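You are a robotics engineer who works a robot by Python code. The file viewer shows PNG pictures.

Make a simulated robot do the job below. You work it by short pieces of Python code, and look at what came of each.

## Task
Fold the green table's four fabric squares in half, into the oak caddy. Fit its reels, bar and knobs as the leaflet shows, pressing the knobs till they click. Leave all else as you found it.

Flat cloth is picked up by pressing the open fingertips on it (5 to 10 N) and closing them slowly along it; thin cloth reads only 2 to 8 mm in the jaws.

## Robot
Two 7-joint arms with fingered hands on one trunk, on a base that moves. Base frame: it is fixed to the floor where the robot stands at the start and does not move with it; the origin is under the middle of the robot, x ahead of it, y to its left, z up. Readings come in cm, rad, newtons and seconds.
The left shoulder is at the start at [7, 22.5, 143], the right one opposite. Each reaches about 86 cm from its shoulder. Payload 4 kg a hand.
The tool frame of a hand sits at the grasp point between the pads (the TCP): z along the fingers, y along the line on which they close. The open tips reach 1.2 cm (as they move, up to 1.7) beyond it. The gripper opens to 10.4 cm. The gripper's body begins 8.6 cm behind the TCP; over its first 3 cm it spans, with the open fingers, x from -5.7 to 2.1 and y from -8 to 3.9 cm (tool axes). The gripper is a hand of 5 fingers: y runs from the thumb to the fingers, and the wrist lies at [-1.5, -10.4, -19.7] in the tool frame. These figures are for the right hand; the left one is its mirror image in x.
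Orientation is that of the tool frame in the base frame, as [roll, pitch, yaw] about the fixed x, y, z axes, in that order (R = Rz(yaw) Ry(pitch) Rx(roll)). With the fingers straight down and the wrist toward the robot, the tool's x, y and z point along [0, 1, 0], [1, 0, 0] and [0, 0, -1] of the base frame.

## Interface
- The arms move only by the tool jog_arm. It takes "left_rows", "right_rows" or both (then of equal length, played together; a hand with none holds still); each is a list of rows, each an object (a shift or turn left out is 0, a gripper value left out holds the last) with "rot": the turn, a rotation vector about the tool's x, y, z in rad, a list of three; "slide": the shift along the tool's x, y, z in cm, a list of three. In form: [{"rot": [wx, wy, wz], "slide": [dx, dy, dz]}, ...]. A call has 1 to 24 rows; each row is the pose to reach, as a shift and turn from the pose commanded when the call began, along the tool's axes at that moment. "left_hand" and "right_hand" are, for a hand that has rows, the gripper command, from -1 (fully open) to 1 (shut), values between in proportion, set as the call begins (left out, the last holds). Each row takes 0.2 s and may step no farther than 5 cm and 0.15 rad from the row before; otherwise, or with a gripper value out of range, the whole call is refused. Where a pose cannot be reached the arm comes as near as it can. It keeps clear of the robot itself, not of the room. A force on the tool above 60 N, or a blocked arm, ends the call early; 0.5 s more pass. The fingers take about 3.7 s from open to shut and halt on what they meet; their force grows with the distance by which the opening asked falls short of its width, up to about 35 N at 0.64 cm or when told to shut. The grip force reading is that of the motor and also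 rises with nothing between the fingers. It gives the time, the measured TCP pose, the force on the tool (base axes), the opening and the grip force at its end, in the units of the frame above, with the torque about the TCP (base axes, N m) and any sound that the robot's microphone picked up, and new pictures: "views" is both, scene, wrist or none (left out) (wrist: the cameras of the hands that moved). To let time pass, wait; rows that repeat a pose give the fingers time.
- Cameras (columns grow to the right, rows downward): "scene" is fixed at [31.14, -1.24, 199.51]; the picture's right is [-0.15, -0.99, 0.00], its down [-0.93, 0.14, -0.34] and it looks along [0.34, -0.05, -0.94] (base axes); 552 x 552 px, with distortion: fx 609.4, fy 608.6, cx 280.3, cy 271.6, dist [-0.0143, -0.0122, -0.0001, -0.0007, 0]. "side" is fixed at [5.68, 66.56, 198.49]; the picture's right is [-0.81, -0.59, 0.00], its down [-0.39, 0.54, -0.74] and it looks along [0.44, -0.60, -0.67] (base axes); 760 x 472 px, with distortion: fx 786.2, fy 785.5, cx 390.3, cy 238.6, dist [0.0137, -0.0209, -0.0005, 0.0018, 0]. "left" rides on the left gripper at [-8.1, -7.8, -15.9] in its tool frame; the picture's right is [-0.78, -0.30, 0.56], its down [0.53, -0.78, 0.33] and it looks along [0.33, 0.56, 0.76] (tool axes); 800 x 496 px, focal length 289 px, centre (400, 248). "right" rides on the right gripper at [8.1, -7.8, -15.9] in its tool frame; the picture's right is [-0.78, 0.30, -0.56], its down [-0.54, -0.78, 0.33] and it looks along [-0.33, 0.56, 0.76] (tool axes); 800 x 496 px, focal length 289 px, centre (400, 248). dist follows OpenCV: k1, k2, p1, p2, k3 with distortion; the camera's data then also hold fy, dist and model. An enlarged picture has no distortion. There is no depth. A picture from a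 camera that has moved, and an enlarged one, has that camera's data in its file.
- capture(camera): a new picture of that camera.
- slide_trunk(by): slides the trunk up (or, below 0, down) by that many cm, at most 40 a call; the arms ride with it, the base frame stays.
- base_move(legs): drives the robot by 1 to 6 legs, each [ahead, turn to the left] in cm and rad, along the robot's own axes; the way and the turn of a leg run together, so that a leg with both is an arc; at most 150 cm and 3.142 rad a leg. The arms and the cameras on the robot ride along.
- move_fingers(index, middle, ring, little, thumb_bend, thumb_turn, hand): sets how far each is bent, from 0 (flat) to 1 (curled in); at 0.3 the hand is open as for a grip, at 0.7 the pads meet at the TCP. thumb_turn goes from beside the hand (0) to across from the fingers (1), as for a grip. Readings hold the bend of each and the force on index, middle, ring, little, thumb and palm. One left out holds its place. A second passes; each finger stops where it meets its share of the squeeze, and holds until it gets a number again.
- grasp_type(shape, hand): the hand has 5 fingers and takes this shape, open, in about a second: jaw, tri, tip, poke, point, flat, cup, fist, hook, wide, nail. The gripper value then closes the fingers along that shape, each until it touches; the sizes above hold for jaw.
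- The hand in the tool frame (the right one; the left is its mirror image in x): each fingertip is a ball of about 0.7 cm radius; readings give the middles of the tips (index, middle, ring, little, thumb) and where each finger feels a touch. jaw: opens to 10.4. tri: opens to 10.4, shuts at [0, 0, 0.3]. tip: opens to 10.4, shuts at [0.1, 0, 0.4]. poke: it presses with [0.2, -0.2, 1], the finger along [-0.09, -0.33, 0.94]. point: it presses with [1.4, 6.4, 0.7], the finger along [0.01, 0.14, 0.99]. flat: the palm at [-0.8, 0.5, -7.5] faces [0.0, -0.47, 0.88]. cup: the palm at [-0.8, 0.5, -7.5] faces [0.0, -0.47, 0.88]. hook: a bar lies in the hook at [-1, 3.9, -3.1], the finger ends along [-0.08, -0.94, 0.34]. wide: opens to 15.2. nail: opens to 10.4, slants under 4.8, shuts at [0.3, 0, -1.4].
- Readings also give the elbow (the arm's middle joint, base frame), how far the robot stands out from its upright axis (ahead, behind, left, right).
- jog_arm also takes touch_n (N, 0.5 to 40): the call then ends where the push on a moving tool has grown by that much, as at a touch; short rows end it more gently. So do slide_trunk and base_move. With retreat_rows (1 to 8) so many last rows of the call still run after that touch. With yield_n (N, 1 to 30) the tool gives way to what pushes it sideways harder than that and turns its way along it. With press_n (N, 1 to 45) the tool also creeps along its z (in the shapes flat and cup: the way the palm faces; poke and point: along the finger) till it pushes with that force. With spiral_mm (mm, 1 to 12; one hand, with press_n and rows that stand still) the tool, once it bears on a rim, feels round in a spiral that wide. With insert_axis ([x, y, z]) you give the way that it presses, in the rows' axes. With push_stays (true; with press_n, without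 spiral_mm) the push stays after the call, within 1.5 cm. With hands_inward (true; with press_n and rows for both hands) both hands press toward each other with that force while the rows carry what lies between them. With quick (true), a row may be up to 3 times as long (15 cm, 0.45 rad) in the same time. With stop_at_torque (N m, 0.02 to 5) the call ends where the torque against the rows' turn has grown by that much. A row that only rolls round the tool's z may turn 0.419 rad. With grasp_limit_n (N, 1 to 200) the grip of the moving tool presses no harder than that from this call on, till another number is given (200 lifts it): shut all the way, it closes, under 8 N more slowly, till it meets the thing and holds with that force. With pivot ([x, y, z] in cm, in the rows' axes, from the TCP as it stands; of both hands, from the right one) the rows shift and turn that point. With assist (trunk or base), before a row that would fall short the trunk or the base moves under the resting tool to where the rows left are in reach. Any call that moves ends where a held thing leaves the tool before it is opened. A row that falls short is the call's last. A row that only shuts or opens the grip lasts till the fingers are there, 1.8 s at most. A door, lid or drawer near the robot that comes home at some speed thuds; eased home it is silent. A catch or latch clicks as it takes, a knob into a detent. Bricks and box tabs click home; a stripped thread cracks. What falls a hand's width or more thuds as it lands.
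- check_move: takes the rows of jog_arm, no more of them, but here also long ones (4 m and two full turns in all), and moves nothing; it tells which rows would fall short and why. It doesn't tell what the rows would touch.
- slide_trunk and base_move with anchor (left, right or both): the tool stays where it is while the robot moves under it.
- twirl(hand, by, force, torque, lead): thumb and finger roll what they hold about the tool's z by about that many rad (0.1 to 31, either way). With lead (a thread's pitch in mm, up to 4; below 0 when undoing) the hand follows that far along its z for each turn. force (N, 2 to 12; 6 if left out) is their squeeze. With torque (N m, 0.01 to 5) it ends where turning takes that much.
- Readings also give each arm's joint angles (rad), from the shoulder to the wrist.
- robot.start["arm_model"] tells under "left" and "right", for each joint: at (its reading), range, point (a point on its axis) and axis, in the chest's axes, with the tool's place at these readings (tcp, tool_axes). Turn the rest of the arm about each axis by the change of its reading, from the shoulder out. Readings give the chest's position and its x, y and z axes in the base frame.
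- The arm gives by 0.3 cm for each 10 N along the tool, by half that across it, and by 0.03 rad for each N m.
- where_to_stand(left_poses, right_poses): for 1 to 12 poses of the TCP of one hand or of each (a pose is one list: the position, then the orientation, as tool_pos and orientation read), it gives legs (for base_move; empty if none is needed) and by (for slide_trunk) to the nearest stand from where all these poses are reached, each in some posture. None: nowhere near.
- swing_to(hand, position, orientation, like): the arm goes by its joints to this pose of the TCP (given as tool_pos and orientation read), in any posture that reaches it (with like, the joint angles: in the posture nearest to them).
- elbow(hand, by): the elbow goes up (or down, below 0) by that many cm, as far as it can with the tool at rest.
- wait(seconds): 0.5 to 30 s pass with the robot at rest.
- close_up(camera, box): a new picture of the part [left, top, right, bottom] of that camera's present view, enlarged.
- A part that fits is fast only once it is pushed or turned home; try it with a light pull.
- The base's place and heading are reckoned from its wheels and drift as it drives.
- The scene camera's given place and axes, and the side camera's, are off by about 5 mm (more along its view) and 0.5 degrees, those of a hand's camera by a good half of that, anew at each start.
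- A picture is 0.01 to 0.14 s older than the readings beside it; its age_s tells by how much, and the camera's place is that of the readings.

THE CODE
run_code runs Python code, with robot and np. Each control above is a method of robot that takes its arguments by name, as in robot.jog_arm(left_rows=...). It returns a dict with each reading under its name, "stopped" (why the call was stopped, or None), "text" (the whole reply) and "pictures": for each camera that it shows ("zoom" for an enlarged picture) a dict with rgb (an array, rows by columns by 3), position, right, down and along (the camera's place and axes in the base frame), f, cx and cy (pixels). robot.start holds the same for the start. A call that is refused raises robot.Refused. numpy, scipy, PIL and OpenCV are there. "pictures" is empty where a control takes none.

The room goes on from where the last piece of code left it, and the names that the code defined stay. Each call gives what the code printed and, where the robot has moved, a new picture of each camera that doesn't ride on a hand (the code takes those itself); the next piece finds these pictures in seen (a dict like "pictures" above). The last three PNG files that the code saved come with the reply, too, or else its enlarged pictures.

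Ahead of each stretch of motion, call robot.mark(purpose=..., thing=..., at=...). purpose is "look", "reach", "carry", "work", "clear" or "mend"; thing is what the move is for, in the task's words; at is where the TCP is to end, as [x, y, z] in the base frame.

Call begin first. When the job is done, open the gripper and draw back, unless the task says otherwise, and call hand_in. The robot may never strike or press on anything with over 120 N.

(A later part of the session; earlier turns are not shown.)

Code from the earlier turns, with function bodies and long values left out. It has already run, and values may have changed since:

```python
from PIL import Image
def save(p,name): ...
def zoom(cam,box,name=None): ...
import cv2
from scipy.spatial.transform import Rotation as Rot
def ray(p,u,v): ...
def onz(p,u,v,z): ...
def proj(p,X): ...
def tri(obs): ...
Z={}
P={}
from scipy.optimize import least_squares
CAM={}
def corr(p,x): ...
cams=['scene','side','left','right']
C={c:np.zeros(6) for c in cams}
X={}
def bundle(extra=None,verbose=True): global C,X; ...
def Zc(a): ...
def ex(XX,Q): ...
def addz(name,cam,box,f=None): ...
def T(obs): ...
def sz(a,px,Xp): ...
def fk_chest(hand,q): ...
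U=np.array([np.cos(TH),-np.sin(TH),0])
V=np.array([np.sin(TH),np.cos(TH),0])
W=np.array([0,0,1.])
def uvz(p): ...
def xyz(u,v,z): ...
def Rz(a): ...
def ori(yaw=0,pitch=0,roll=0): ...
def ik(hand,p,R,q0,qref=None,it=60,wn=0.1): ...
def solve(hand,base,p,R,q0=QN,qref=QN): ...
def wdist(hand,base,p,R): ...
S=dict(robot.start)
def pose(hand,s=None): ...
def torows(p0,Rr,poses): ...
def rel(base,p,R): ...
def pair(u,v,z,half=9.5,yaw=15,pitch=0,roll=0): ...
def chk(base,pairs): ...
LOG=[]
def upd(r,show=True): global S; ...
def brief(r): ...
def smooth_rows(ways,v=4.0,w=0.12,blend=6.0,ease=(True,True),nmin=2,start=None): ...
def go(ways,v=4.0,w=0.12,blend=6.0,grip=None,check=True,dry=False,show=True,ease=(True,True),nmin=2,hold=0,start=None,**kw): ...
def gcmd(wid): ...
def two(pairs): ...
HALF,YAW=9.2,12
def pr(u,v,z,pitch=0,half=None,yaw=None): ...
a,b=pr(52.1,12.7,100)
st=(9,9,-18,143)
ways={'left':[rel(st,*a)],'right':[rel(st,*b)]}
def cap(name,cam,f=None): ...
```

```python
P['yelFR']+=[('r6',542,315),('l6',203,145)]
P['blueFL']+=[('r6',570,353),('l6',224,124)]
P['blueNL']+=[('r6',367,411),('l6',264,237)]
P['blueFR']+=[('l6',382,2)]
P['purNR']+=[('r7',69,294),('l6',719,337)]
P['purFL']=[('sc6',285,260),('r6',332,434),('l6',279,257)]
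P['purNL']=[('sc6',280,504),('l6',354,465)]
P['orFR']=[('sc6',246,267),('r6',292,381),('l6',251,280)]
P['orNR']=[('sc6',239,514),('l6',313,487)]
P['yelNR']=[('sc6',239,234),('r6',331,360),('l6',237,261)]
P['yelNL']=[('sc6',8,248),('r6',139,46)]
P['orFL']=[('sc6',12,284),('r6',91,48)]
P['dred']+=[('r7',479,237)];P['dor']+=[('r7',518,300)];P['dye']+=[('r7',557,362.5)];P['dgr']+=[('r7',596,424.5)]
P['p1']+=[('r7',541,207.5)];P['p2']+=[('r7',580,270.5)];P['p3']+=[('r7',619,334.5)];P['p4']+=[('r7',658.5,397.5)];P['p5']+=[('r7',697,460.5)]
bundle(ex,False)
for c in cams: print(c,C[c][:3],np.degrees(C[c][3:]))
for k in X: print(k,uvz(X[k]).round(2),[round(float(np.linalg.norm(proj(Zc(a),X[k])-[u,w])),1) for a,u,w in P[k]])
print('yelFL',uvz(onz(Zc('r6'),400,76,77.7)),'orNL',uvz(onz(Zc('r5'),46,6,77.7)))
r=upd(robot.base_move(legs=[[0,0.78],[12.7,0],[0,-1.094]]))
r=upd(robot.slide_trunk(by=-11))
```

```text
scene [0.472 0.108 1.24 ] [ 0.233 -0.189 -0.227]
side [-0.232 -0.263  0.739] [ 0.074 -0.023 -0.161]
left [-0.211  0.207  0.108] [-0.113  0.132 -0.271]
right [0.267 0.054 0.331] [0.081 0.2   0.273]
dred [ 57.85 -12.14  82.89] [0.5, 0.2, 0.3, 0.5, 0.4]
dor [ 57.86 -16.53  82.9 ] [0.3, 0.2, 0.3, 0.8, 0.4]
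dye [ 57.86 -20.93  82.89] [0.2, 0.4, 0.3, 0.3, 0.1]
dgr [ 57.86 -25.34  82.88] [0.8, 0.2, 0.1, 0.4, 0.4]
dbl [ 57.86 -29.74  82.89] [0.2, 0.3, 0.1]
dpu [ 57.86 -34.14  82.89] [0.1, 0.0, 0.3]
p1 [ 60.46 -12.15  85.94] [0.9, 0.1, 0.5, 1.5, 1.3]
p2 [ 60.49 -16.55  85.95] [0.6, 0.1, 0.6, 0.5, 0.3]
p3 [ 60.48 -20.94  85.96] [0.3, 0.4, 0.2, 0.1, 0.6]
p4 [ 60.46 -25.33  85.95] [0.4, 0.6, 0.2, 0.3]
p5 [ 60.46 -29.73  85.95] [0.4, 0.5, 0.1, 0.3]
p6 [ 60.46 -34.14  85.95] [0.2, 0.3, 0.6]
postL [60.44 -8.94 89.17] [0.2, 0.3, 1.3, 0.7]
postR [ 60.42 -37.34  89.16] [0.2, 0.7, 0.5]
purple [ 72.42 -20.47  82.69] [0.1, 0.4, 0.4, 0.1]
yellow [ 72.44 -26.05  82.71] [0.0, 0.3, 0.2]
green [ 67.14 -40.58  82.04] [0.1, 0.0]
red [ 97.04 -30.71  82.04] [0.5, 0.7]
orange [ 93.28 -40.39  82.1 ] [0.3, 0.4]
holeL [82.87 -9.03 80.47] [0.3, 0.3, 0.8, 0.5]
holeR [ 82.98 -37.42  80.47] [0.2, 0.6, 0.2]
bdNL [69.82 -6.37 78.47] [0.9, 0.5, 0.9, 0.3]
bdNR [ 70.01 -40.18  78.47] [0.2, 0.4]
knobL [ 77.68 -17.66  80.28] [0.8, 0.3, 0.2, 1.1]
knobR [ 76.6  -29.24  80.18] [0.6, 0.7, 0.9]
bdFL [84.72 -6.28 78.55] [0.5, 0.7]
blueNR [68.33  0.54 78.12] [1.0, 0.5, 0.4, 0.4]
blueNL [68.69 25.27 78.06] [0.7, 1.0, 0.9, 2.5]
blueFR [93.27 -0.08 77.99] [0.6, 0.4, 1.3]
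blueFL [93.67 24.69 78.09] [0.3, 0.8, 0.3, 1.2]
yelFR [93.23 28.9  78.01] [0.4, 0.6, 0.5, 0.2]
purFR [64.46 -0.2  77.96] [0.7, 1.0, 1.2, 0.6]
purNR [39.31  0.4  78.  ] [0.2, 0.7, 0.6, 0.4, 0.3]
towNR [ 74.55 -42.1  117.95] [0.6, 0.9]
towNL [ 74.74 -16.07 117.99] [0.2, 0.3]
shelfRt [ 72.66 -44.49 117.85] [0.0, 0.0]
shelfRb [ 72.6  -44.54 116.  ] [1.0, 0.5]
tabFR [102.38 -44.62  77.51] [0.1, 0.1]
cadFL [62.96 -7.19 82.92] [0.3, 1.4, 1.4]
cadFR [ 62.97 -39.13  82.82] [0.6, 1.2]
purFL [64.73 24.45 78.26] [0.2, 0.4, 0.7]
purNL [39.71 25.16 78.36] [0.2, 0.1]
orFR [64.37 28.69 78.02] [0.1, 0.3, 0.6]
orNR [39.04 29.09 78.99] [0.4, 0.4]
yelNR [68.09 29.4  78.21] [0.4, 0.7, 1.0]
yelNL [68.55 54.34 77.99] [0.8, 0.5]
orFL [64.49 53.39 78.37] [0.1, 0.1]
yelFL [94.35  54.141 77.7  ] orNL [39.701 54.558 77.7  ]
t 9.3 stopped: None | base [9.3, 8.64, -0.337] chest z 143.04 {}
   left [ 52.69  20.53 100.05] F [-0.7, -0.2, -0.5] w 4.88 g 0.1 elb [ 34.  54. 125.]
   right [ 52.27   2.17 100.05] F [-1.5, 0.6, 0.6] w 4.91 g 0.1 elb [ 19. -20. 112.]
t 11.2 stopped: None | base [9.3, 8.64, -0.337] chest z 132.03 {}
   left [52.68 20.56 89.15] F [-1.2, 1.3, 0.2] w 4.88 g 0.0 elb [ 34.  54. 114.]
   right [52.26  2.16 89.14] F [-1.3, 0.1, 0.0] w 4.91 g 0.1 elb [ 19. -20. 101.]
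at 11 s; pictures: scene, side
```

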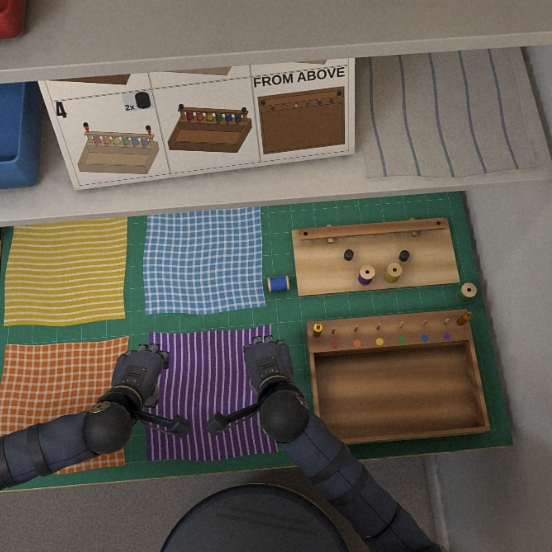

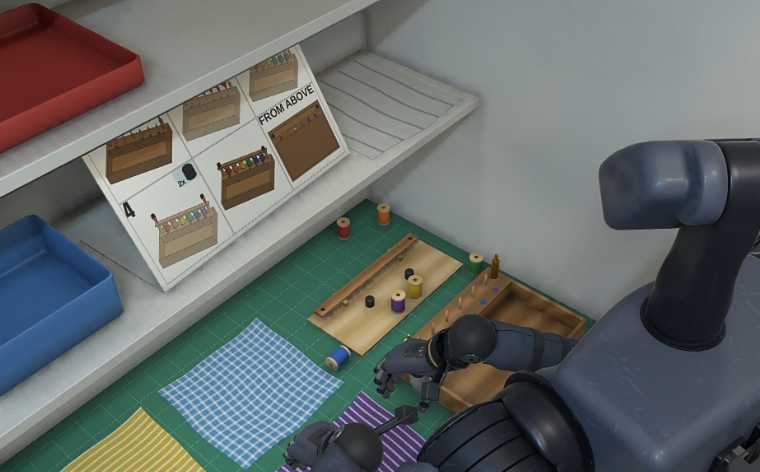

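```python
DR=np.zeros(3)   # world = Rz(DR[2]) @ odo + DR[:2]
def o2w(p,D=None):
    D=DR if D is None else D
    return Rz(D[2])@np.asarray(p,float)+[D[0],D[1],0]
def w2o(p): return Rz(-DR[2])@(np.asarray(p,float)-[DR[0],DR[1],0])
def pose(hand,s=None):
    s=s or S
    return o2w(s[hand+'_tool_pos']), Rz(DR[2])@Rot.from_euler('xyz',s[hand+'_orientation']).as_matrix()
ZD={k:np.zeros(3) for k in Z}
def Zc(a,D=None):
    q=corr(Z[a],C[CAM[a]])
    if CAM[a] in('left','right'):
        D=ZD.get(a,DR) if D is None else D
        q['position']=o2w(q['position'],D)
        for k in('right','down','along'): q[k]=Rz(D[2])@q[k]
    return q
def brief(r):
    print('t',r.get('time_s'),'stopped:',r.get('stopped'),'| base',r.get('robot x, y, heading'),'chest z',r['chest position'][2], {k:v for k,v in r.items() if k not in robot.start and 'fingertips' not in k})
    for h in('left','right'):
        print('  ',h,uvz(o2w(r[h+'_tool_pos'])).round(2),'F',r[h+'_wrist_force'],'w',r[h+'_gripper_width'],'g',r[h+'_grasp_force'],'elb',uvz(r[h+'_elbow']).round(0))
def ortho(a,ur,vr,z=77.9,s=12,grid=0,D=None):
    p=Zc(a,D)
    us=ur[1]-(np.arange(int((ur[1]-ur[0])*s))+.5)/s; vs=vr[1]-(np.arange(int((vr[1]-vr[0])*s))+.5)/s
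    UU,VV=np.meshgrid(us,vs,indexing='ij')
    Pw=UU[...,None]*U+VV[...,None]*V+z*W
    m=proj(p,Pw).astype(np.float32)-0.5
    m[((Pw-p['position'])@p['along'])<1]=-10
    im=cv2.remap(np.asarray(p['rgb']).astype(np.uint8),m[...,0],m[...,1],cv2.INTER_CUBIC)
    if grid:
        for u in range(int(np.ceil(ur[0]/grid))*grid,int(ur[1])+1,grid):
            y=int(round((ur[1]-u)*s)); cv2.line(im,(0,y),(8,y),(255,255,255),1); cv2.putText(im,str(u),(9,y+4),0,0.38,(255,255,255),1)
            for v in range(int(np.ceil(vr[0]/grid))*grid,int(vr[1])+1,grid):
                cv2.drawMarker(im,(int(round((vr[1]-v)*s)),y),(255,255,255),cv2.MARKER_CROSS,5,1)
        for v in range(int(np.ceil(vr[0]/grid))*grid,int(vr[1])+1,grid):
            x=int(round((vr[1]-v)*s)); cv2.putText(im,str(v),(x-8,10),0,0.38,(255,255,255),1)
    return im
def sv(im,f): Image.fromarray(im).save(f)
cap('r8','right','a.png'); cap('l8','left','b.png')
for n in ('r8','l8'):
    print(n,{k:proj(Zc(n),X[k]).round(1).tolist() for k in X if k[:3] in('blu','yel','pur','orF','orN')})
```

```text
r8 {'purple': [545.0, 298.9], 'yellow': [567.9, 322.7], 'blueNR': [410.8, 228.8], 'blueNL': [254.9, 74.8], 'blueFR': [468.3, 145.9], 'blueFL': [370.1, 31.5], 'yelFR': [349.1, 10.5], 'purFR': [401.5, 253.3], 'purNR': [238.8, 496.5], 'purFL': [233.4, 91.2], 'purNL': [-178.7, 250.2], 'orFR': [194.2, 60.4], 'orNR': [-326.6, 194.6], 'yelNR': [218.8, 44.0], 'yelNL': [-20.0, -190.2], 'orFL': [-77.8, -198.5]}
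l8 {'purple': [638.1, -119.9], 'yellow': [689.3, -177.0], 'blueNR': [513.2, 100.5], 'blueNL': [367.8, 248.5], 'blueFR': [411.0, 49.6], 'blueFL': [316.0, 159.9], 'yelFR': [302.7, 178.3], 'purFR': [544.6, 107.8], 'purNR': [900.5, 277.0], 'purFL': [383.9, 264.0], 'purNL': [530.7, 510.5], 'orFR': [363.4, 289.6], 'orNR': [491.9, 554.6], 'yelNR': [348.1, 272.5], 'yelNL': [240.3, 382.2], 'orFL': [245.3, 404.7]}
at 11 s; pictures: a.png, b.png
```

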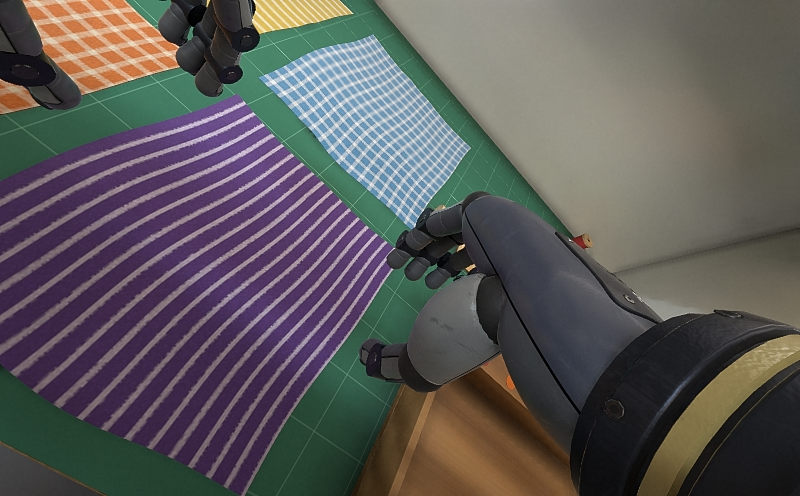

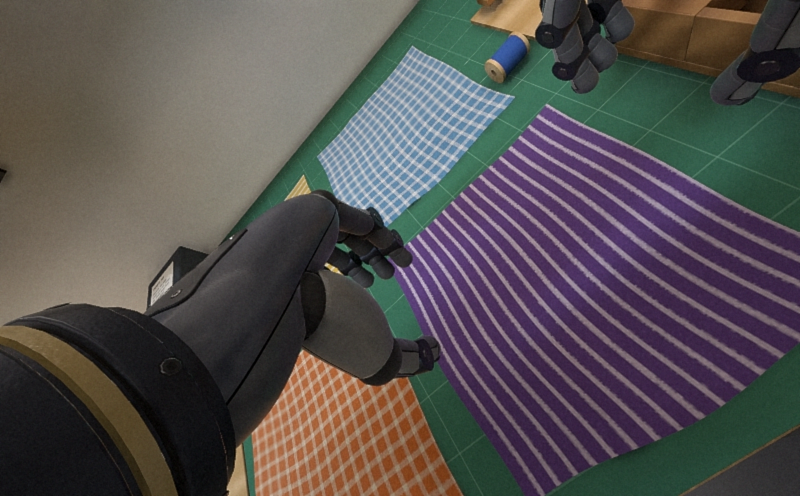

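```python
from scipy import ndimage as ndi
def line_px(a):
    rgb=np.asarray(Z[a]['rgb']).astype(np.float32)
    hsv=cv2.cvtColor(np.asarray(Z[a]['rgb']).astype(np.uint8),cv2.COLOR_RGB2HSV)
    sm=cv2.GaussianBlur(rgb,(0,0),1.2)
    g=(sm[...,1]>sm[...,0]*1.25)&(sm[...,1]>sm[...,2]*1.05)&(sm[...,1]>45)
    g=ndi.binary_erosion(g,iterations=4)
    L=np.log(cv2.GaussianBlur(rgb[...,0]+rgb[...,2]+rgb[...,1],(0,0),0.8)+10)
    rd=L-cv2.GaussianBlur(L,(0,0),2.5)
    m=g&(rd>0.022)
    ys,xs=np.nonzero(m)
    return xs+.5,ys+.5,rd[m]
def back(p,xs,ys,z):
    x=(xs-p['cx'])/p['f']; y=(ys-p['cy'])/p.get('fy',p['f'])
    if 'dist' in p:
        K=np.array([[p['f'],0,p['cx']],[0,p.get('fy',p['f']),p['cy']],[0,0,1.]])
        xy=cv2.undistortPoints(np.stack([xs,ys],-1)[:,None].astype(float),K,np.array(p['dist'],float))[:,0]; x,y=xy.T
    d=np.outer(x,p['right'])+np.outer(y,p['down'])+p['along']
    t=(z-p['position'][2])/d[:,2]
    return p['position']+d*t[:,None],t
ZM=77.87
pts=[];ws=[]
for a in ['sc1','sc2','sc3','sc4','sc6','sc7','sc8']:
    xs,ys,w=line_px(a); Pw,t=back(Zc(a),xs,ys,ZM); pts.append(Pw); ws.append(w)
    print(a,len(xs))
Pw=np.concatenate(pts); w=np.concatenate(ws)
best=[]
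for th in np.radians(np.arange(3.0,4.8,0.05)):
    for sp in np.arange(4.9,5.1,0.005):
        uu=Pw[:,0]*np.cos(th)-Pw[:,1]*np.sin(th); vv=Pw[:,0]*np.sin(th)+Pw[:,1]*np.cos(th)
        a=np.sum(w*np.exp(2j*np.pi*(uu-68)/sp)); b=np.sum(w*np.exp(2j*np.pi*(vv+10)/sp))
        best.append((abs(a)+abs(b),np.degrees(th),sp,68+np.angle(a)/2/np.pi*sp,-10+np.angle(b)/2/np.pi*sp))
best.sort(reverse=True); print(np.array(best[:3]),w.sum())
im=ortho('sc6',(35,100),(-10,58),ZM,10,5); sv(im,'a.png')
```

```text
sc1 10404
sc2 10757
sc3 13546
sc4 12960
sc6 5479
sc7 5765
sc8 12745
[[3333.865    3.35     5.02    69.617  -12.106]
 [3333.751    3.4      5.02    69.631  -12.046]
 [3333.655    3.4      5.015   69.63   -12.048]] 4577.6367
at 11 s; pictures: a.png
```

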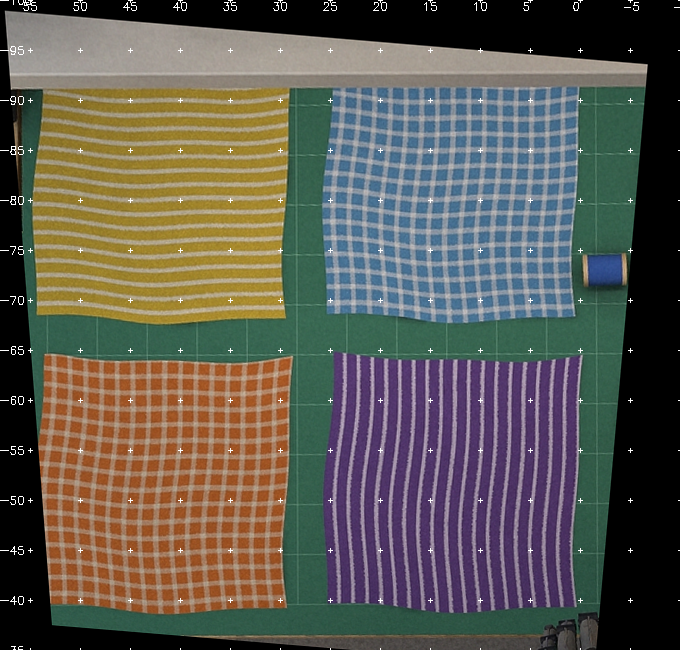

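```python
def line_pts(a,ur=(37,102),vr=(-44,56),s=12,D=None,maxd=None):
    im=ortho(a,ur,vr,ZM,s,0,D).astype(np.float32)
    sm=cv2.GaussianBlur(im,(0,0),1.5)
    g=(sm[...,1]>sm[...,0]*1.25)&(sm[...,1]>sm[...,2]*1.05)&(sm[...,1]>45)
    g=ndi.binary_erosion(g,iterations=7)
    L=np.log(im.sum(-1)+10); out=[]
    for ax in (0,1):   # ax=0: lines of constant u
        sg=[6,6]; sg[ax]=1.0
        Ls=ndi.gaussian_filter(L,sg); sg2=[0,0]; sg2[ax]=3.5
        rd=Ls-ndi.gaussian_filter(Ls,sg2)
        a1=np.roll(rd,1,ax); b1=np.roll(rd,-1,ax)
        m=g&(rd>0.018)&(rd>=a1)&(rd>b1)
        i,j=np.nonzero(m); off=0.5*(a1[m]-b1[m])/(a1[m]-2*rd[m]+b1[m])
        i=i+.5+(off if ax==0 else 0); j=j+.5+(off if ax==1 else 0)
        q=np.stack([ur[1]-i/s,vr[1]-j/s],-1)
        if maxd:
            c=uvz(Zc(a,D)['position']); q=q[np.linalg.norm(q-c[:2],axis=1)<maxd]
        out.append(q)
    return out
def wrap(x,sp): return (x+sp/2)%sp-sp/2
def fitgrid(names,x0=(69.7,-11.6,0,5.0),fixsp=False,**kw):
    LL=[line_pts(a,**kw) for a in names]; A=np.concatenate([l[0] for l in LL]); B=np.concatenate([l[1] for l in LL])
    def f(x):
        sp=5.0 if fixsp else x[3]
        return np.concatenate([wrap(A[:,0]-x[2]*(A[:,1]+10)-x[0],sp),wrap(B[:,1]+x[2]*(B[:,0]-68)-x[1],sp),[1e-3*(x[3]-5)]])
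    s=least_squares(f,x0,loss='cauchy',f_scale=0.3); s=least_squares(f,s.x,loss='cauchy',f_scale=0.05)
    print(names,len(A),len(B),s.x.round(4),'deg',np.degrees(s.x[2]).round(2),'inl',np.mean(np.abs(s.fun)<0.1).round(2),'med',np.median(np.abs(s.fun)).round(3))
    return s.x
g=fitgrid(['sc1','sc2','sc3','sc4','sc6','sc7','sc8'])
fitgrid(['sd1','sd2','sd4','sd6']);fitgrid(['r1','r3','r2']);fitgrid(['r6','r7']);fitgrid(['l1','l2']);fitgrid(['l6'])
fitgrid(['r8']);fitgrid(['l8'])
```

```text
['sc1', 'sc2', 'sc3', 'sc4', 'sc6', 'sc7', 'sc8'] 3105 3802 [ 69.661 -11.639  -0.004   4.994] deg -0.22 inl 0.76 med 0.006
['sd1', 'sd2', 'sd4', 'sd6'] 5839 6265 [ 69.649 -11.614  -0.003   4.997] deg -0.17 inl 0.91 med 0.006
['r1', 'r3', 'r2'] 3442 3300 [ 69.692 -11.634  -0.004   5.003] deg -0.22 inl 0.92 med 0.012
['r6', 'r7'] 1648 1646 [ 69.662 -11.596  -0.003   4.995] deg -0.18 inl 0.94 med 0.012
['l1', 'l2'] 3102 3749 [ 69.669 -11.555  -0.004   4.998] deg -0.21 inl 0.79 med 0.03
['l6'] 2268 3092 [ 69.776 -11.686  -0.003   5.013] deg -0.15 inl 0.73 med 0.026
['r8'] 2531 2306 [ 69.698 -12.075   0.003   4.998] deg 0.18 inl 0.77 med 0.024
['l8'] 1708 2333 [ 69.805 -12.117   0.004   5.021] deg 0.22 inl 0.79 med 0.024
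at 11 s; pictures: none, as the robot has not moved
```

```python
G0=(69.665,-11.62,-0.0035)
def reloc(names,maxd=55,setit=True,verbose=True):
    global DR
    D=DR.copy()
    for it in range(2):
        LL=[line_pts(a,D=D,maxd=maxd) for a in names]; A=np.concatenate([l[0] for l in LL]); B=np.concatenate([l[1] for l in LL])
        c=np.concatenate([A,B]).mean(0)
        def mv(q,x):
            d=q-c; return c+x[:2]+d@np.array([[np.cos(x[2]),np.sin(x[2])],[-np.sin(x[2]),np.cos(x[2])]])
        def f(x):
            a=mv(A,x);b=mv(B,x)
            return np.concatenate([wrap(a[:,0]-G0[2]*(a[:,1]+10)-G0[0],5),wrap(b[:,1]+G0[2]*(b[:,0]-68)-G0[1],5)])
        s=least_squares(f,np.zeros(3),loss='cauchy',f_scale=0.6); s=least_squares(f,s.x,loss='cauchy',f_scale=0.15); s=least_squares(f,s.x,loss='cauchy',f_scale=0.05)
        o=mv(uvz([D[0],D[1],0])[None,:2],s.x)[0]; o=xyz(o[0],o[1],0)
        D=np.array([o[0],o[1],D[2]+s.x[2]])
    t=xyz(60,-20,0); od=w2o(t)
    if verbose: print('reloc',names,len(A),len(B),'D',D.round(4),'inl',np.mean(np.abs(s.fun)<0.1).round(2),'change at caddy',(uvz(o2w(od,D))-uvz(t))[:2].round(2))
    if setit:
        DR=D
        for a in names: ZD[a]=D.copy()
    return D
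reloc(['r8'],setit=False);reloc(['l8'],setit=False);reloc(['r8','l8'])
brief(S)
a,b=pr(51.7,12.6,79.6)
robot.mark(purpose='reach',thing='purple fabric square',at=xyz(51.7,12.6,79.0).tolist())
go(two([(a,b)]),v=3)
print(S['left_fingertips'],S['right_fingertips'])
cap('r9','right','a.png'); cap('l9','left','b.png');
```

```text
reloc ['r8'] 1296 1526 D [-0.099  0.021  0.007] inl 0.88 change at caddy [0.03 0.42]
reloc ['l8'] 1273 1430 D [-0.29  -0.07   0.008] inl 0.68 change at caddy [-0.13  0.37]
reloc ['r8', 'l8'] 2539 3026 D [-0.12   0.016  0.007] inl 0.73 change at caddy [0.01 0.4 ]
t 11.2 stopped: None | base [9.3, 8.64, -0.337] chest z 132.03 {"left joints allow a turn about the tool's z of": [4.363, -1.047], "right joints allow a turn about the tool's z of": [0.698, -3.665]}
   left [52.43 20.91 89.15] F [-1.2, 1.3, 0.2] w 4.88 g 0.0 elb [ 34.  54. 114.]
   right [52.13  2.51 89.14] F [-1.3, 0.1, 0.0] w 4.91 g 0.1 elb [ 19. -20. 101.]
t 12.7 stopped: None | base [9.3, 8.64, -0.337] chest z 132.04 {"left joints allow a turn about the tool's z of": [1.047, -2.094], "right joints allow a turn about the tool's z of": [0.524, -2.443]}
   left [51.65 21.71 79.51] F [-1.1, 1.1, 0.8] w 4.88 g 0.1 elb [ 31.  52. 110.]
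   right [51.68  3.39 79.48] F [0.0, 0.2, 0.7] w 4.91 g 0.1 elb [ 17. -19. 100.]
[[-0.56, 3.16, 0.49], [1.04, 3.16, 0.4], [2.65, 3.12, -0.02], [4.31, 3.38, -1.19], [-0.01, -3.29, 0.21]] [[0.56, 3.27, 0.4], [-1.15, 3.21, 0.32], [-2.75, 3.26, 0.06], [-4.28, 3.42, -1.13], [0.0, -3.35, 0.28]]
at 13 s; pictures: scene, side, a.png, b.png
```

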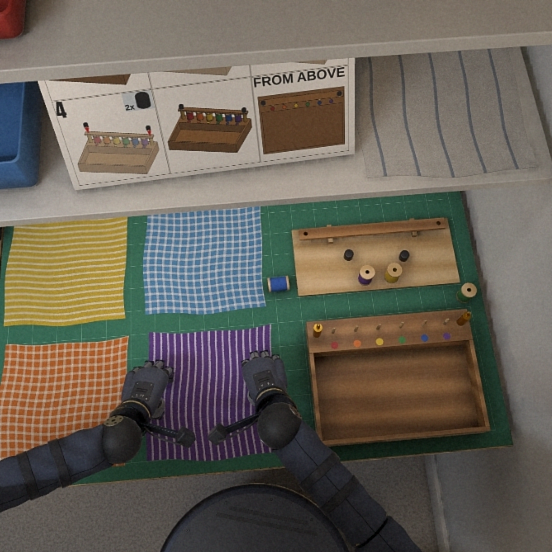

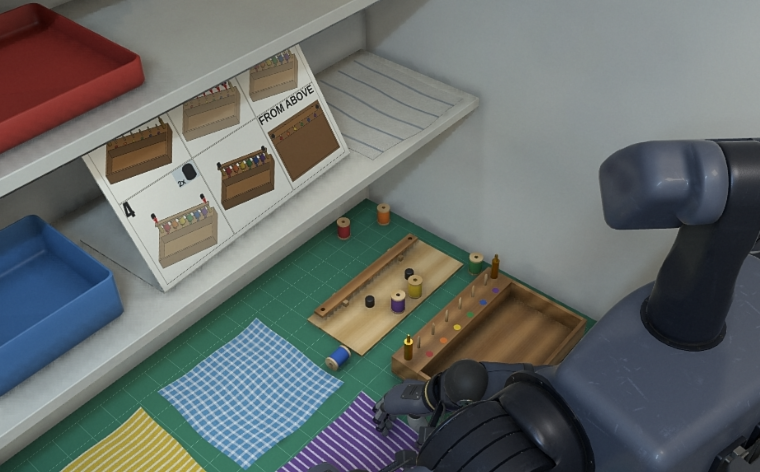

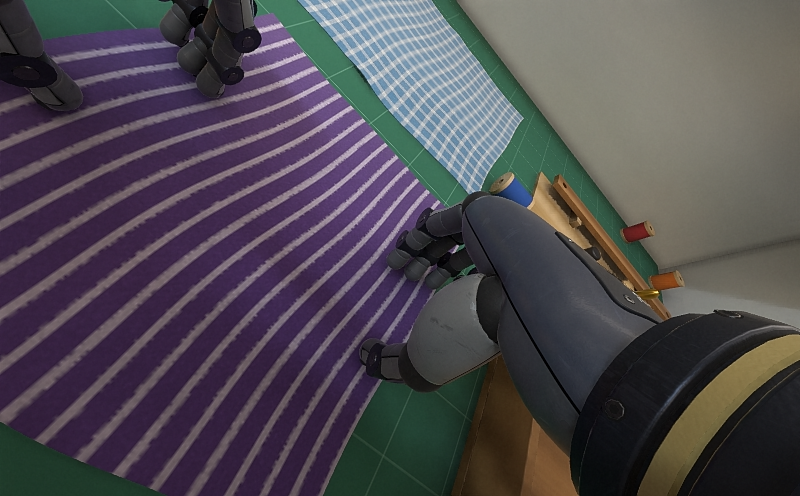

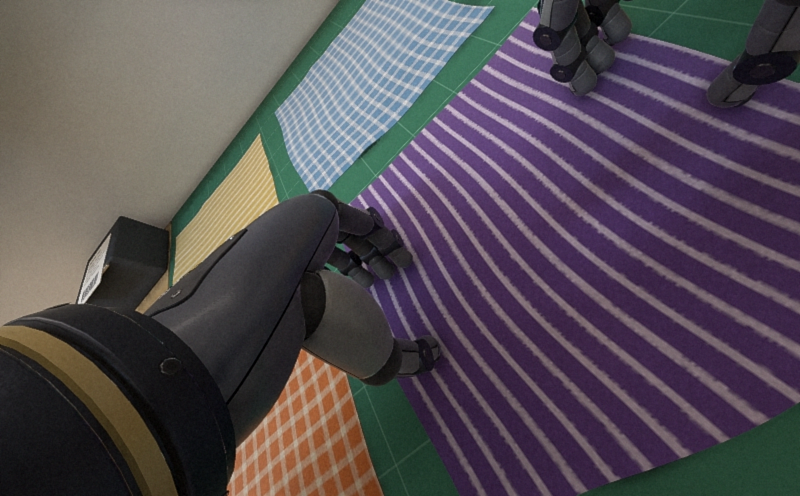

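```python
def still(n): return [{'slide':[0,0,0]}]*n
def ff():
    for h in('left','right'): print(h,S[h+'_finger forces'],np.array(S[h+'_fingertips'])[[0,1,4]].tolist())
robot.mark(purpose='work',thing='purple fabric square',at=xyz(51.7,12.6,79.0).tolist())
rw=[{'rot':[0.02,0,0]}]*4
# +rot about tool x swings z toward -y; check sign for each hand: thumb (y<0) must go deeper
print(Rot.from_rotvec([-0.02,0,0]).apply([0,-3.3,0.25]))
rw=[{'rot':[-0.02,0,0]}]*4
r=upd(robot.jog_arm(left_rows=rw,right_rows=rw,press_n=8)); ff(); print(r['text'])
```

```text
[ 0.    -3.294  0.316]
t 13.7 stopped: None | base [9.3, 8.64, -0.337] chest z 132.06 {'left_mean force': [0.96, 0.66, 6.03], 'left_touch': [None, None, None, None, [-0.41, -3.68, 1.22]], 'right_mean force': [-0.9, -0.68, 5.93], "left joints allow a turn about the tool's z of": [1.047, -2.094], "right joints allow a turn about the tool's z of": [0.524, -2.443]}
   left [51.63 21.76 79.3 ] F [1.2, 0.7, 7.5] w 4.88 g 0.1 elb [ 31.  52. 110.]
   right [51.72  3.46 79.19] F [-1.2, -1.1, 9.5] w 5.02 g 0.0 elb [ 16. -19. 100.]
left [0.0, 0.0, 0.0, 0.0, 0.9, 0.1] [[-0.56, 3.16, 0.49], [1.04, 3.16, 0.4], [-0.01, -3.29, 0.21]]
right [0.0, 0.0, 0.0, 0.1, 0.1, 0.1] [[0.56, 3.27, 0.4], [-1.15, 3.21, 0.32], [-0.1, -3.38, 0.32]]
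time_s: 13.7
left_tool_pos: [53.21, 17.9, 79.3]
left_orientation: [3.126, -0.002, 1.288]
left_wrist_force: [1.2, 0.7, 7.5]
left_mean force: [0.96, 0.66, 6.03]
left_ft_torque: [-0.06, 0.35, -0.12]
left_gripper_width: 4.88
left_grasp_force: 0.1
left_shape: jaw
left_bend: [0.51, 0.51, 0.51, 0.51, 0.51, 1.0]
left_finger forces: [0.0, 0.0, 0.0, 0.0, 0.9, 0.1]
left_fingertips: [[-0.56, 3.16, 0.49], [1.04, 3.16, 0.4], [2.65, 3.12, -0.02], [4.31, 3.38, -1.19], [-0.01, -3.29, 0.21]]
left_touch: [-, -, -, -, [-0.41, -3.68, 1.22]]
left_joint angles: [0.082, 0.888, -0.967, 1.953, -0.113, -0.977, 1.314]
left_elbow: [34.3, 49.8, 110.1]
right_tool_pos: [51.95, -0.36, 79.19]
right_orientation: [3.121, -0.002, 1.709]
right_wrist_force: [-1.2, -1.1, 9.5]
right_mean force: [-0.9, -0.68, 5.93]
right_ft_torque: [0.02, 0.28, 0.01]
right_gripper_width: 5.02
right_grasp_force: 0.0
right_shape: jaw
right_bend: [0.51, 0.51, 0.51, 0.51, 0.5, 1.0]
right_finger forces: [0.0, 0.0, 0.0, 0.1, 0.1, 0.1]
right_fingertips: [[0.56, 3.27, 0.4], [-1.15, 3.21, 0.32], [-2.75, 3.26, 0.06], [-4.28, 3.42, -1.13], [-0.1, -3.38, 0.32]]
right_joint angles: [0.206, 0.119, -0.918, 1.555, -0.077, -0.991, 0.522]
right_elbow: [15.1, -19.7, 100.1]
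left joints allow a turn about the tool's z of: [1.047, -2.094]
right joints allow a turn about the tool's z of: [0.524, -2.443]
trunk travel left (down, up): [-81.5, 12.5]
robot x, y, heading: [9.3, 8.64, -0.337]
stands out: [50.0, 27.0, 55.0, 32.0]
chest position: [9.13, 8.68, 132.06]
chest axes: [[0.9432, -0.3322, 0.0011], [0.3322, 0.9432, 0.0003], [-0.0011, 0.0001, 1.0]]
at 14 s; pictures: scene, side
```

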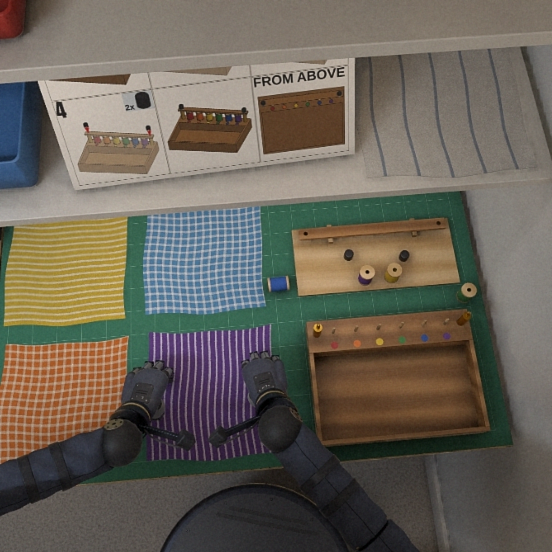

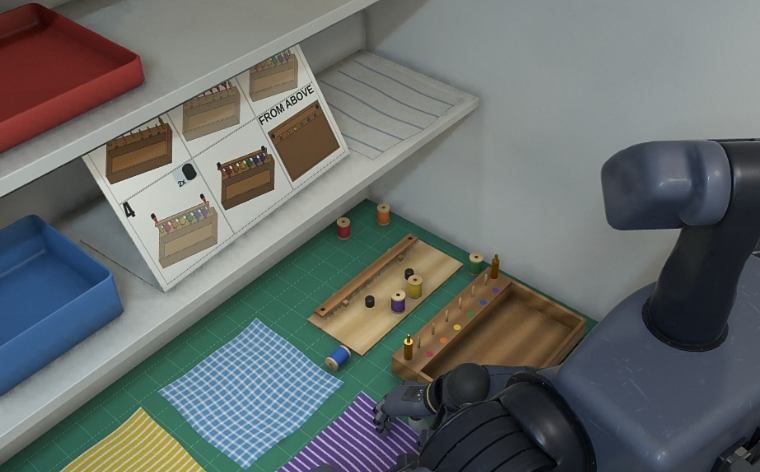

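```python
def tq():
    for h in('left','right'):
        p,R=pose(h); F=np.array(S[h+'_wrist_force']); t=np.array(S[h+'_ft_torque'])
        print(h,'F tool',(R.T@F).round(1),'T tool',(R.T@t).round(2),'ff',S[h+'_finger forces'],'touch',S.get(h+'_touch'))
rw=[{'rot':[0.03,0,0]}]*4
r=upd(robot.jog_arm(left_rows=rw,right_rows=rw,press_n=8)); tq()
```

```text
t 15.0 stopped: None | base [9.3, 8.64, -0.337] chest z 132.04 {'left_mean force': [-1.37, 1.95, 7.96], 'right_mean force': [-0.54, -0.6, 7.18], "left joints allow a turn about the tool's z of": [1.047, -2.094], "right joints allow a turn about the tool's z of": [0.524, -2.269]}
   left [51.68 21.73 79.25] F [-1.5, 1.9, 6.4] w 4.99 g 0.0 elb [ 31.  52. 110.]
   right [51.75  3.42 79.16] F [-0.8, -0.6, 8.3] w 5.04 g 0.0 elb [ 17. -19. 100.]
left F tool [ 1.4 -2.  -6.4] T tool [-0.29 -0.22  0.03] ff [0.0, 0.0, 0.1, 0.0, 0.1, 0.0] touch [None, None, None, None, [-0.41, -3.68, 1.22]]
right F tool [-0.5 -0.9 -8.3] T tool [ 0.01 -0.06 -0.03] ff [0.0, 0.1, 0.0, 0.0, 0.0, 0.0] touch None
at 15 s; pictures: scene, side
```

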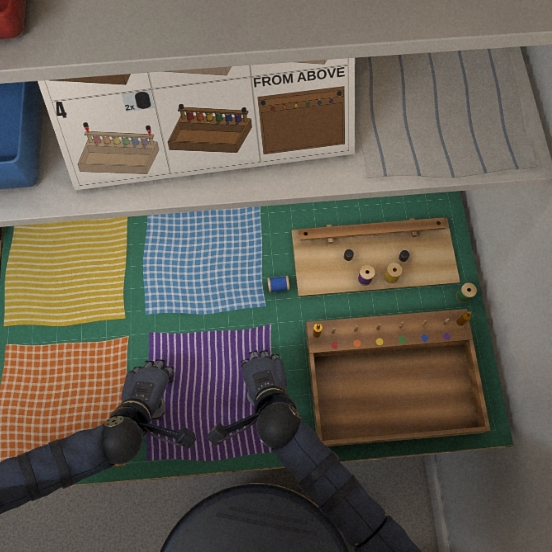

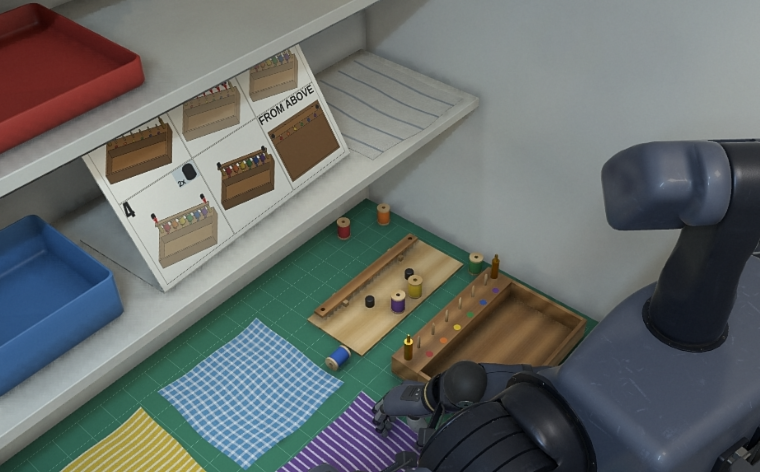

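```python
r=upd(robot.jog_arm(left_rows=[{'rot':[-0.012,0,0]}]*11,right_rows=still(11),left_hand=1,right_hand=1,press_n=7)); tq()
cap('r9','right','a.png'); cap('l9','left','b.png'); addz('t','scene',[120,300,320,500],'c.png')
```

```text
t 17.6 stopped: stopped in row 11 (right hand): the held thing left the tool; the commanded pose is now the measured one | base [9.3, 8.64, -0.337] chest z 132.01 {'left_mean force': [-1.58, 0.25, 7.32], 'right_mean force': [1.86, -0.17, 6.4], "left joints allow a turn about the tool's z of": [1.047, -2.094], "right joints allow a turn about the tool's z of": [0.524, -2.443], 'stopped in row 11 (right hand)': 'the held thing left the tool; the commanded pose is now the measured one'}
   left [51.58 21.74 79.3 ] F [-1.5, 2.2, -0.9] w 1.61 g 0.1 elb [ 31.  52. 110.]
   right [51.96  3.45 78.96] F [-1.9, -0.5, -0.1] w 0.66 g 34.8 elb [ 17. -18. 100.]
left F tool [ 1.7 -2.   0.9] T tool [-0.44 -0.37  0.02] ff [0.0, 0.0, 0.0, 0.0, 0.0, 0.0] touch [None, None, None, None, [-0.41, -3.68, 1.22]]
right F tool [-0.2 -2.   0.1] T tool [-0.39  0.04  0.07] ff [0.0, 0.0, 0.1, 0.1, 0.0, 0.0] touch None
at 19 s; pictures: scene, side, a.png, b.png, c.png
```

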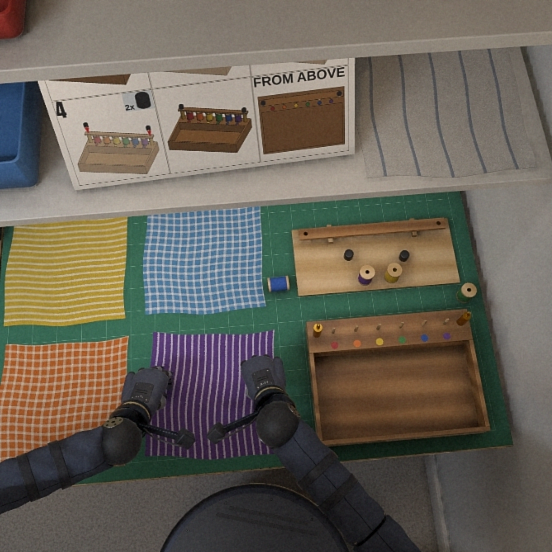

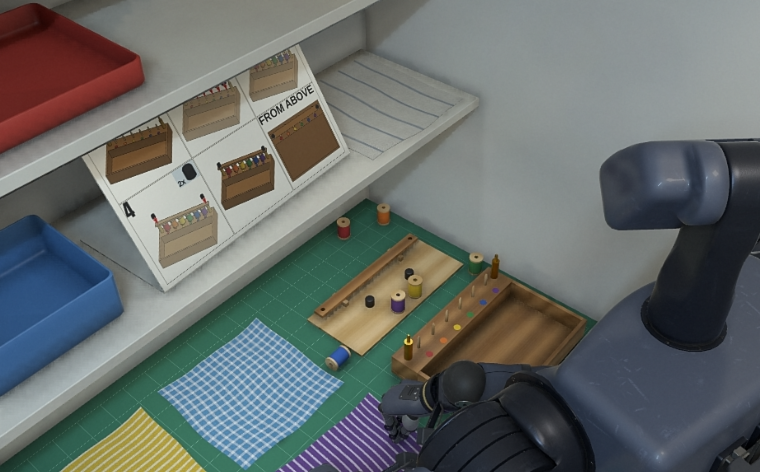

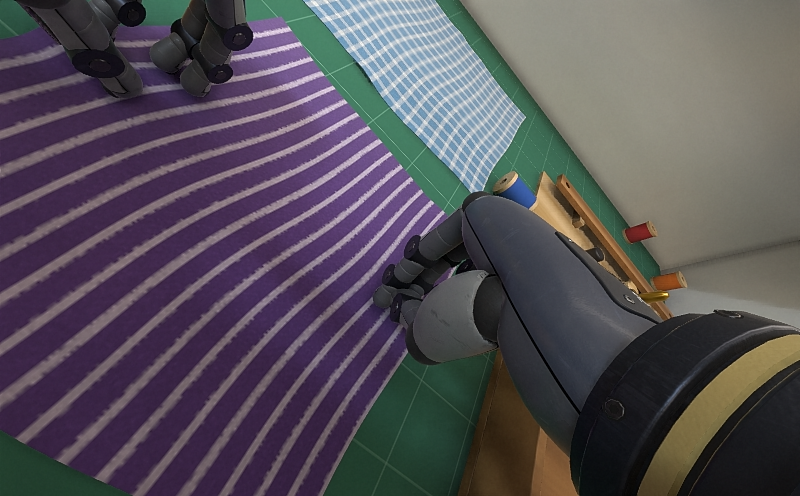

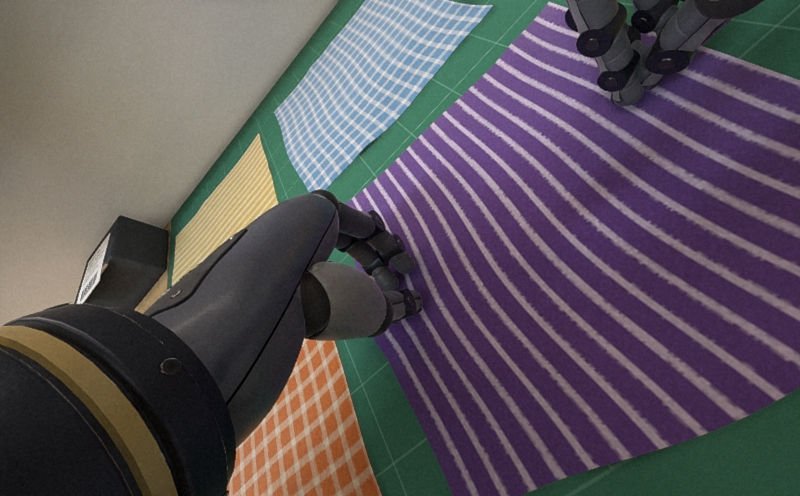

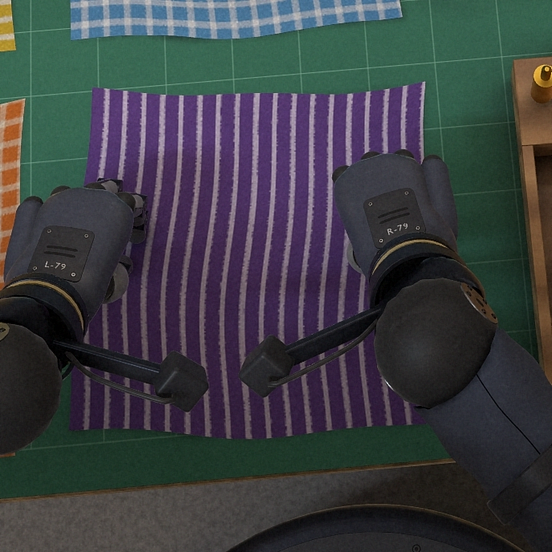

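```python
print(r['text'])
addz('t1','left',[540,0,760,136],'a.png'); addz('t2','right',[330,220,510,360],'b.png'); addz('t3','right',[40,0,280,140],'c.png')
```

```text
time_s: 17.6
left_tool_pos: [53.16, 17.88, 79.3]
left_orientation: [-3.136, 0.004, 1.288]
left_wrist_force: [-1.5, 2.2, -0.9]
left_mean force: [-1.58, 0.25, 7.32]
left_ft_torque: [-0.48, -0.32, -0.02]
left_gripper_width: 1.61
left_grasp_force: 0.1
left_shape: jaw
left_bend: [0.56, 0.59, 0.72, 0.72, 0.72, 1.0]
left_finger forces: [0.0, 0.0, 0.0, 0.0, 0.0, 0.0]
left_fingertips: [[-0.62, 2.67, 0.41], [1.1, 2.11, 0.35], [2.64, -0.01, 0.09], [4.3, 0.17, -1.17], [-0.09, -0.62, 0.26]]
left_joint angles: [0.089, 0.892, -0.967, 1.958, -0.079, -0.984, 1.299]
left_elbow: [34.5, 49.8, 110.2]
right_tool_pos: [52.19, -0.39, 78.96]
right_orientation: [-3.14, 0.004, 1.709]
right_wrist_force: [-1.9, -0.5, -0.1]
right_mean force: [1.86, -0.17, 6.4]
right_ft_torque: [0.1, -0.38, -0.07]
right_gripper_width: 0.66
right_grasp_force: 34.8
right_shape: jaw
right_bend: [0.72, 0.71, 0.71, 0.71, 0.68, 1.0]
right_finger forces: [0.0, 0.0, 0.1, 0.1, 0.0, 0.0]
right_fingertips: [[0.6, 0.08, 0.18], [-1.1, 0.64, 0.11], [-2.77, 0.45, 0.0], [-4.31, 0.55, -1.17], [-0.19, 0.41, -0.46]]
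right_joint angles: [0.218, 0.108, -0.918, 1.541, -0.065, -1.012, 0.513]
right_elbow: [15.6, -19.5, 100.1]
left joints allow a turn about the tool's z of: [1.047, -2.094]
right joints allow a turn about the tool's z of: [0.524, -2.443]
trunk travel left (down, up): [-81.5, 12.5]
robot x, y, heading: [9.3, 8.64, -0.337]
stands out: [49.0, 27.0, 55.0, 32.0]
chest position: [9.33, 8.7, 132.01]
chest axes: [[0.9432, -0.3324, -0.0004], [0.3324, 0.9432, -0.0005], [0.0005, 0.0003, 1.0]]
stopped in row 11 (right hand): the held thing left the tool; the commanded pose is now the measured one
at 21 s; pictures: a.png, b.png, c.png
```

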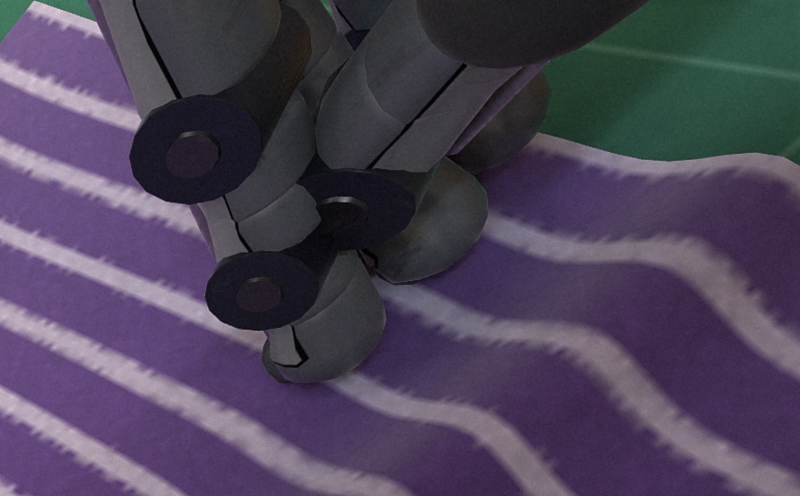

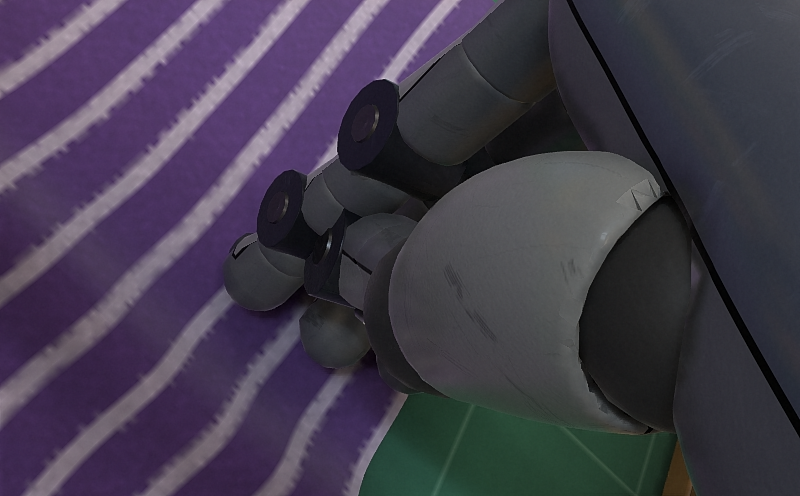

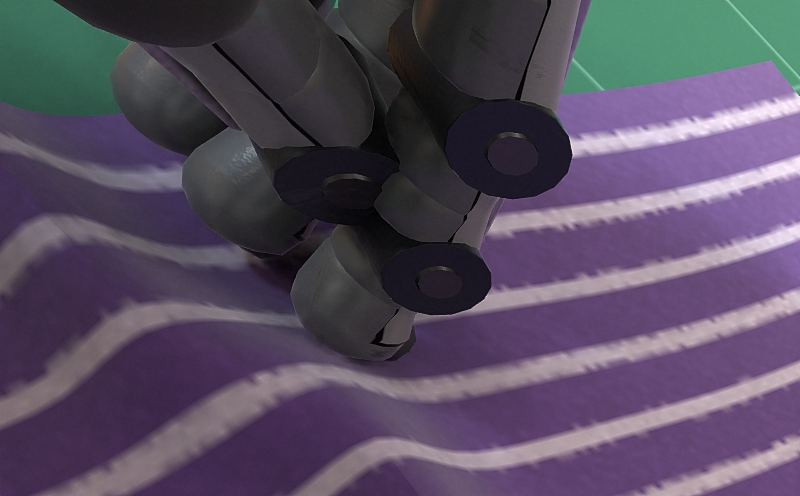

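```python
r=robot.capture(camera='right'); print(r.keys()); save(r['pictures']['right'],'a.png'); print(r['text'])
cap('l9','left','b.png'); addz('t','scene',[120,300,320,500]); sv(ortho('t',(35,72),(-8,32),ZM,18,5),'c.png')
```

```text
dict_keys(['stopped', 'text', 'taken', 'pictures'])
taken
at 24 s; pictures: a.png, b.png, c.png
```

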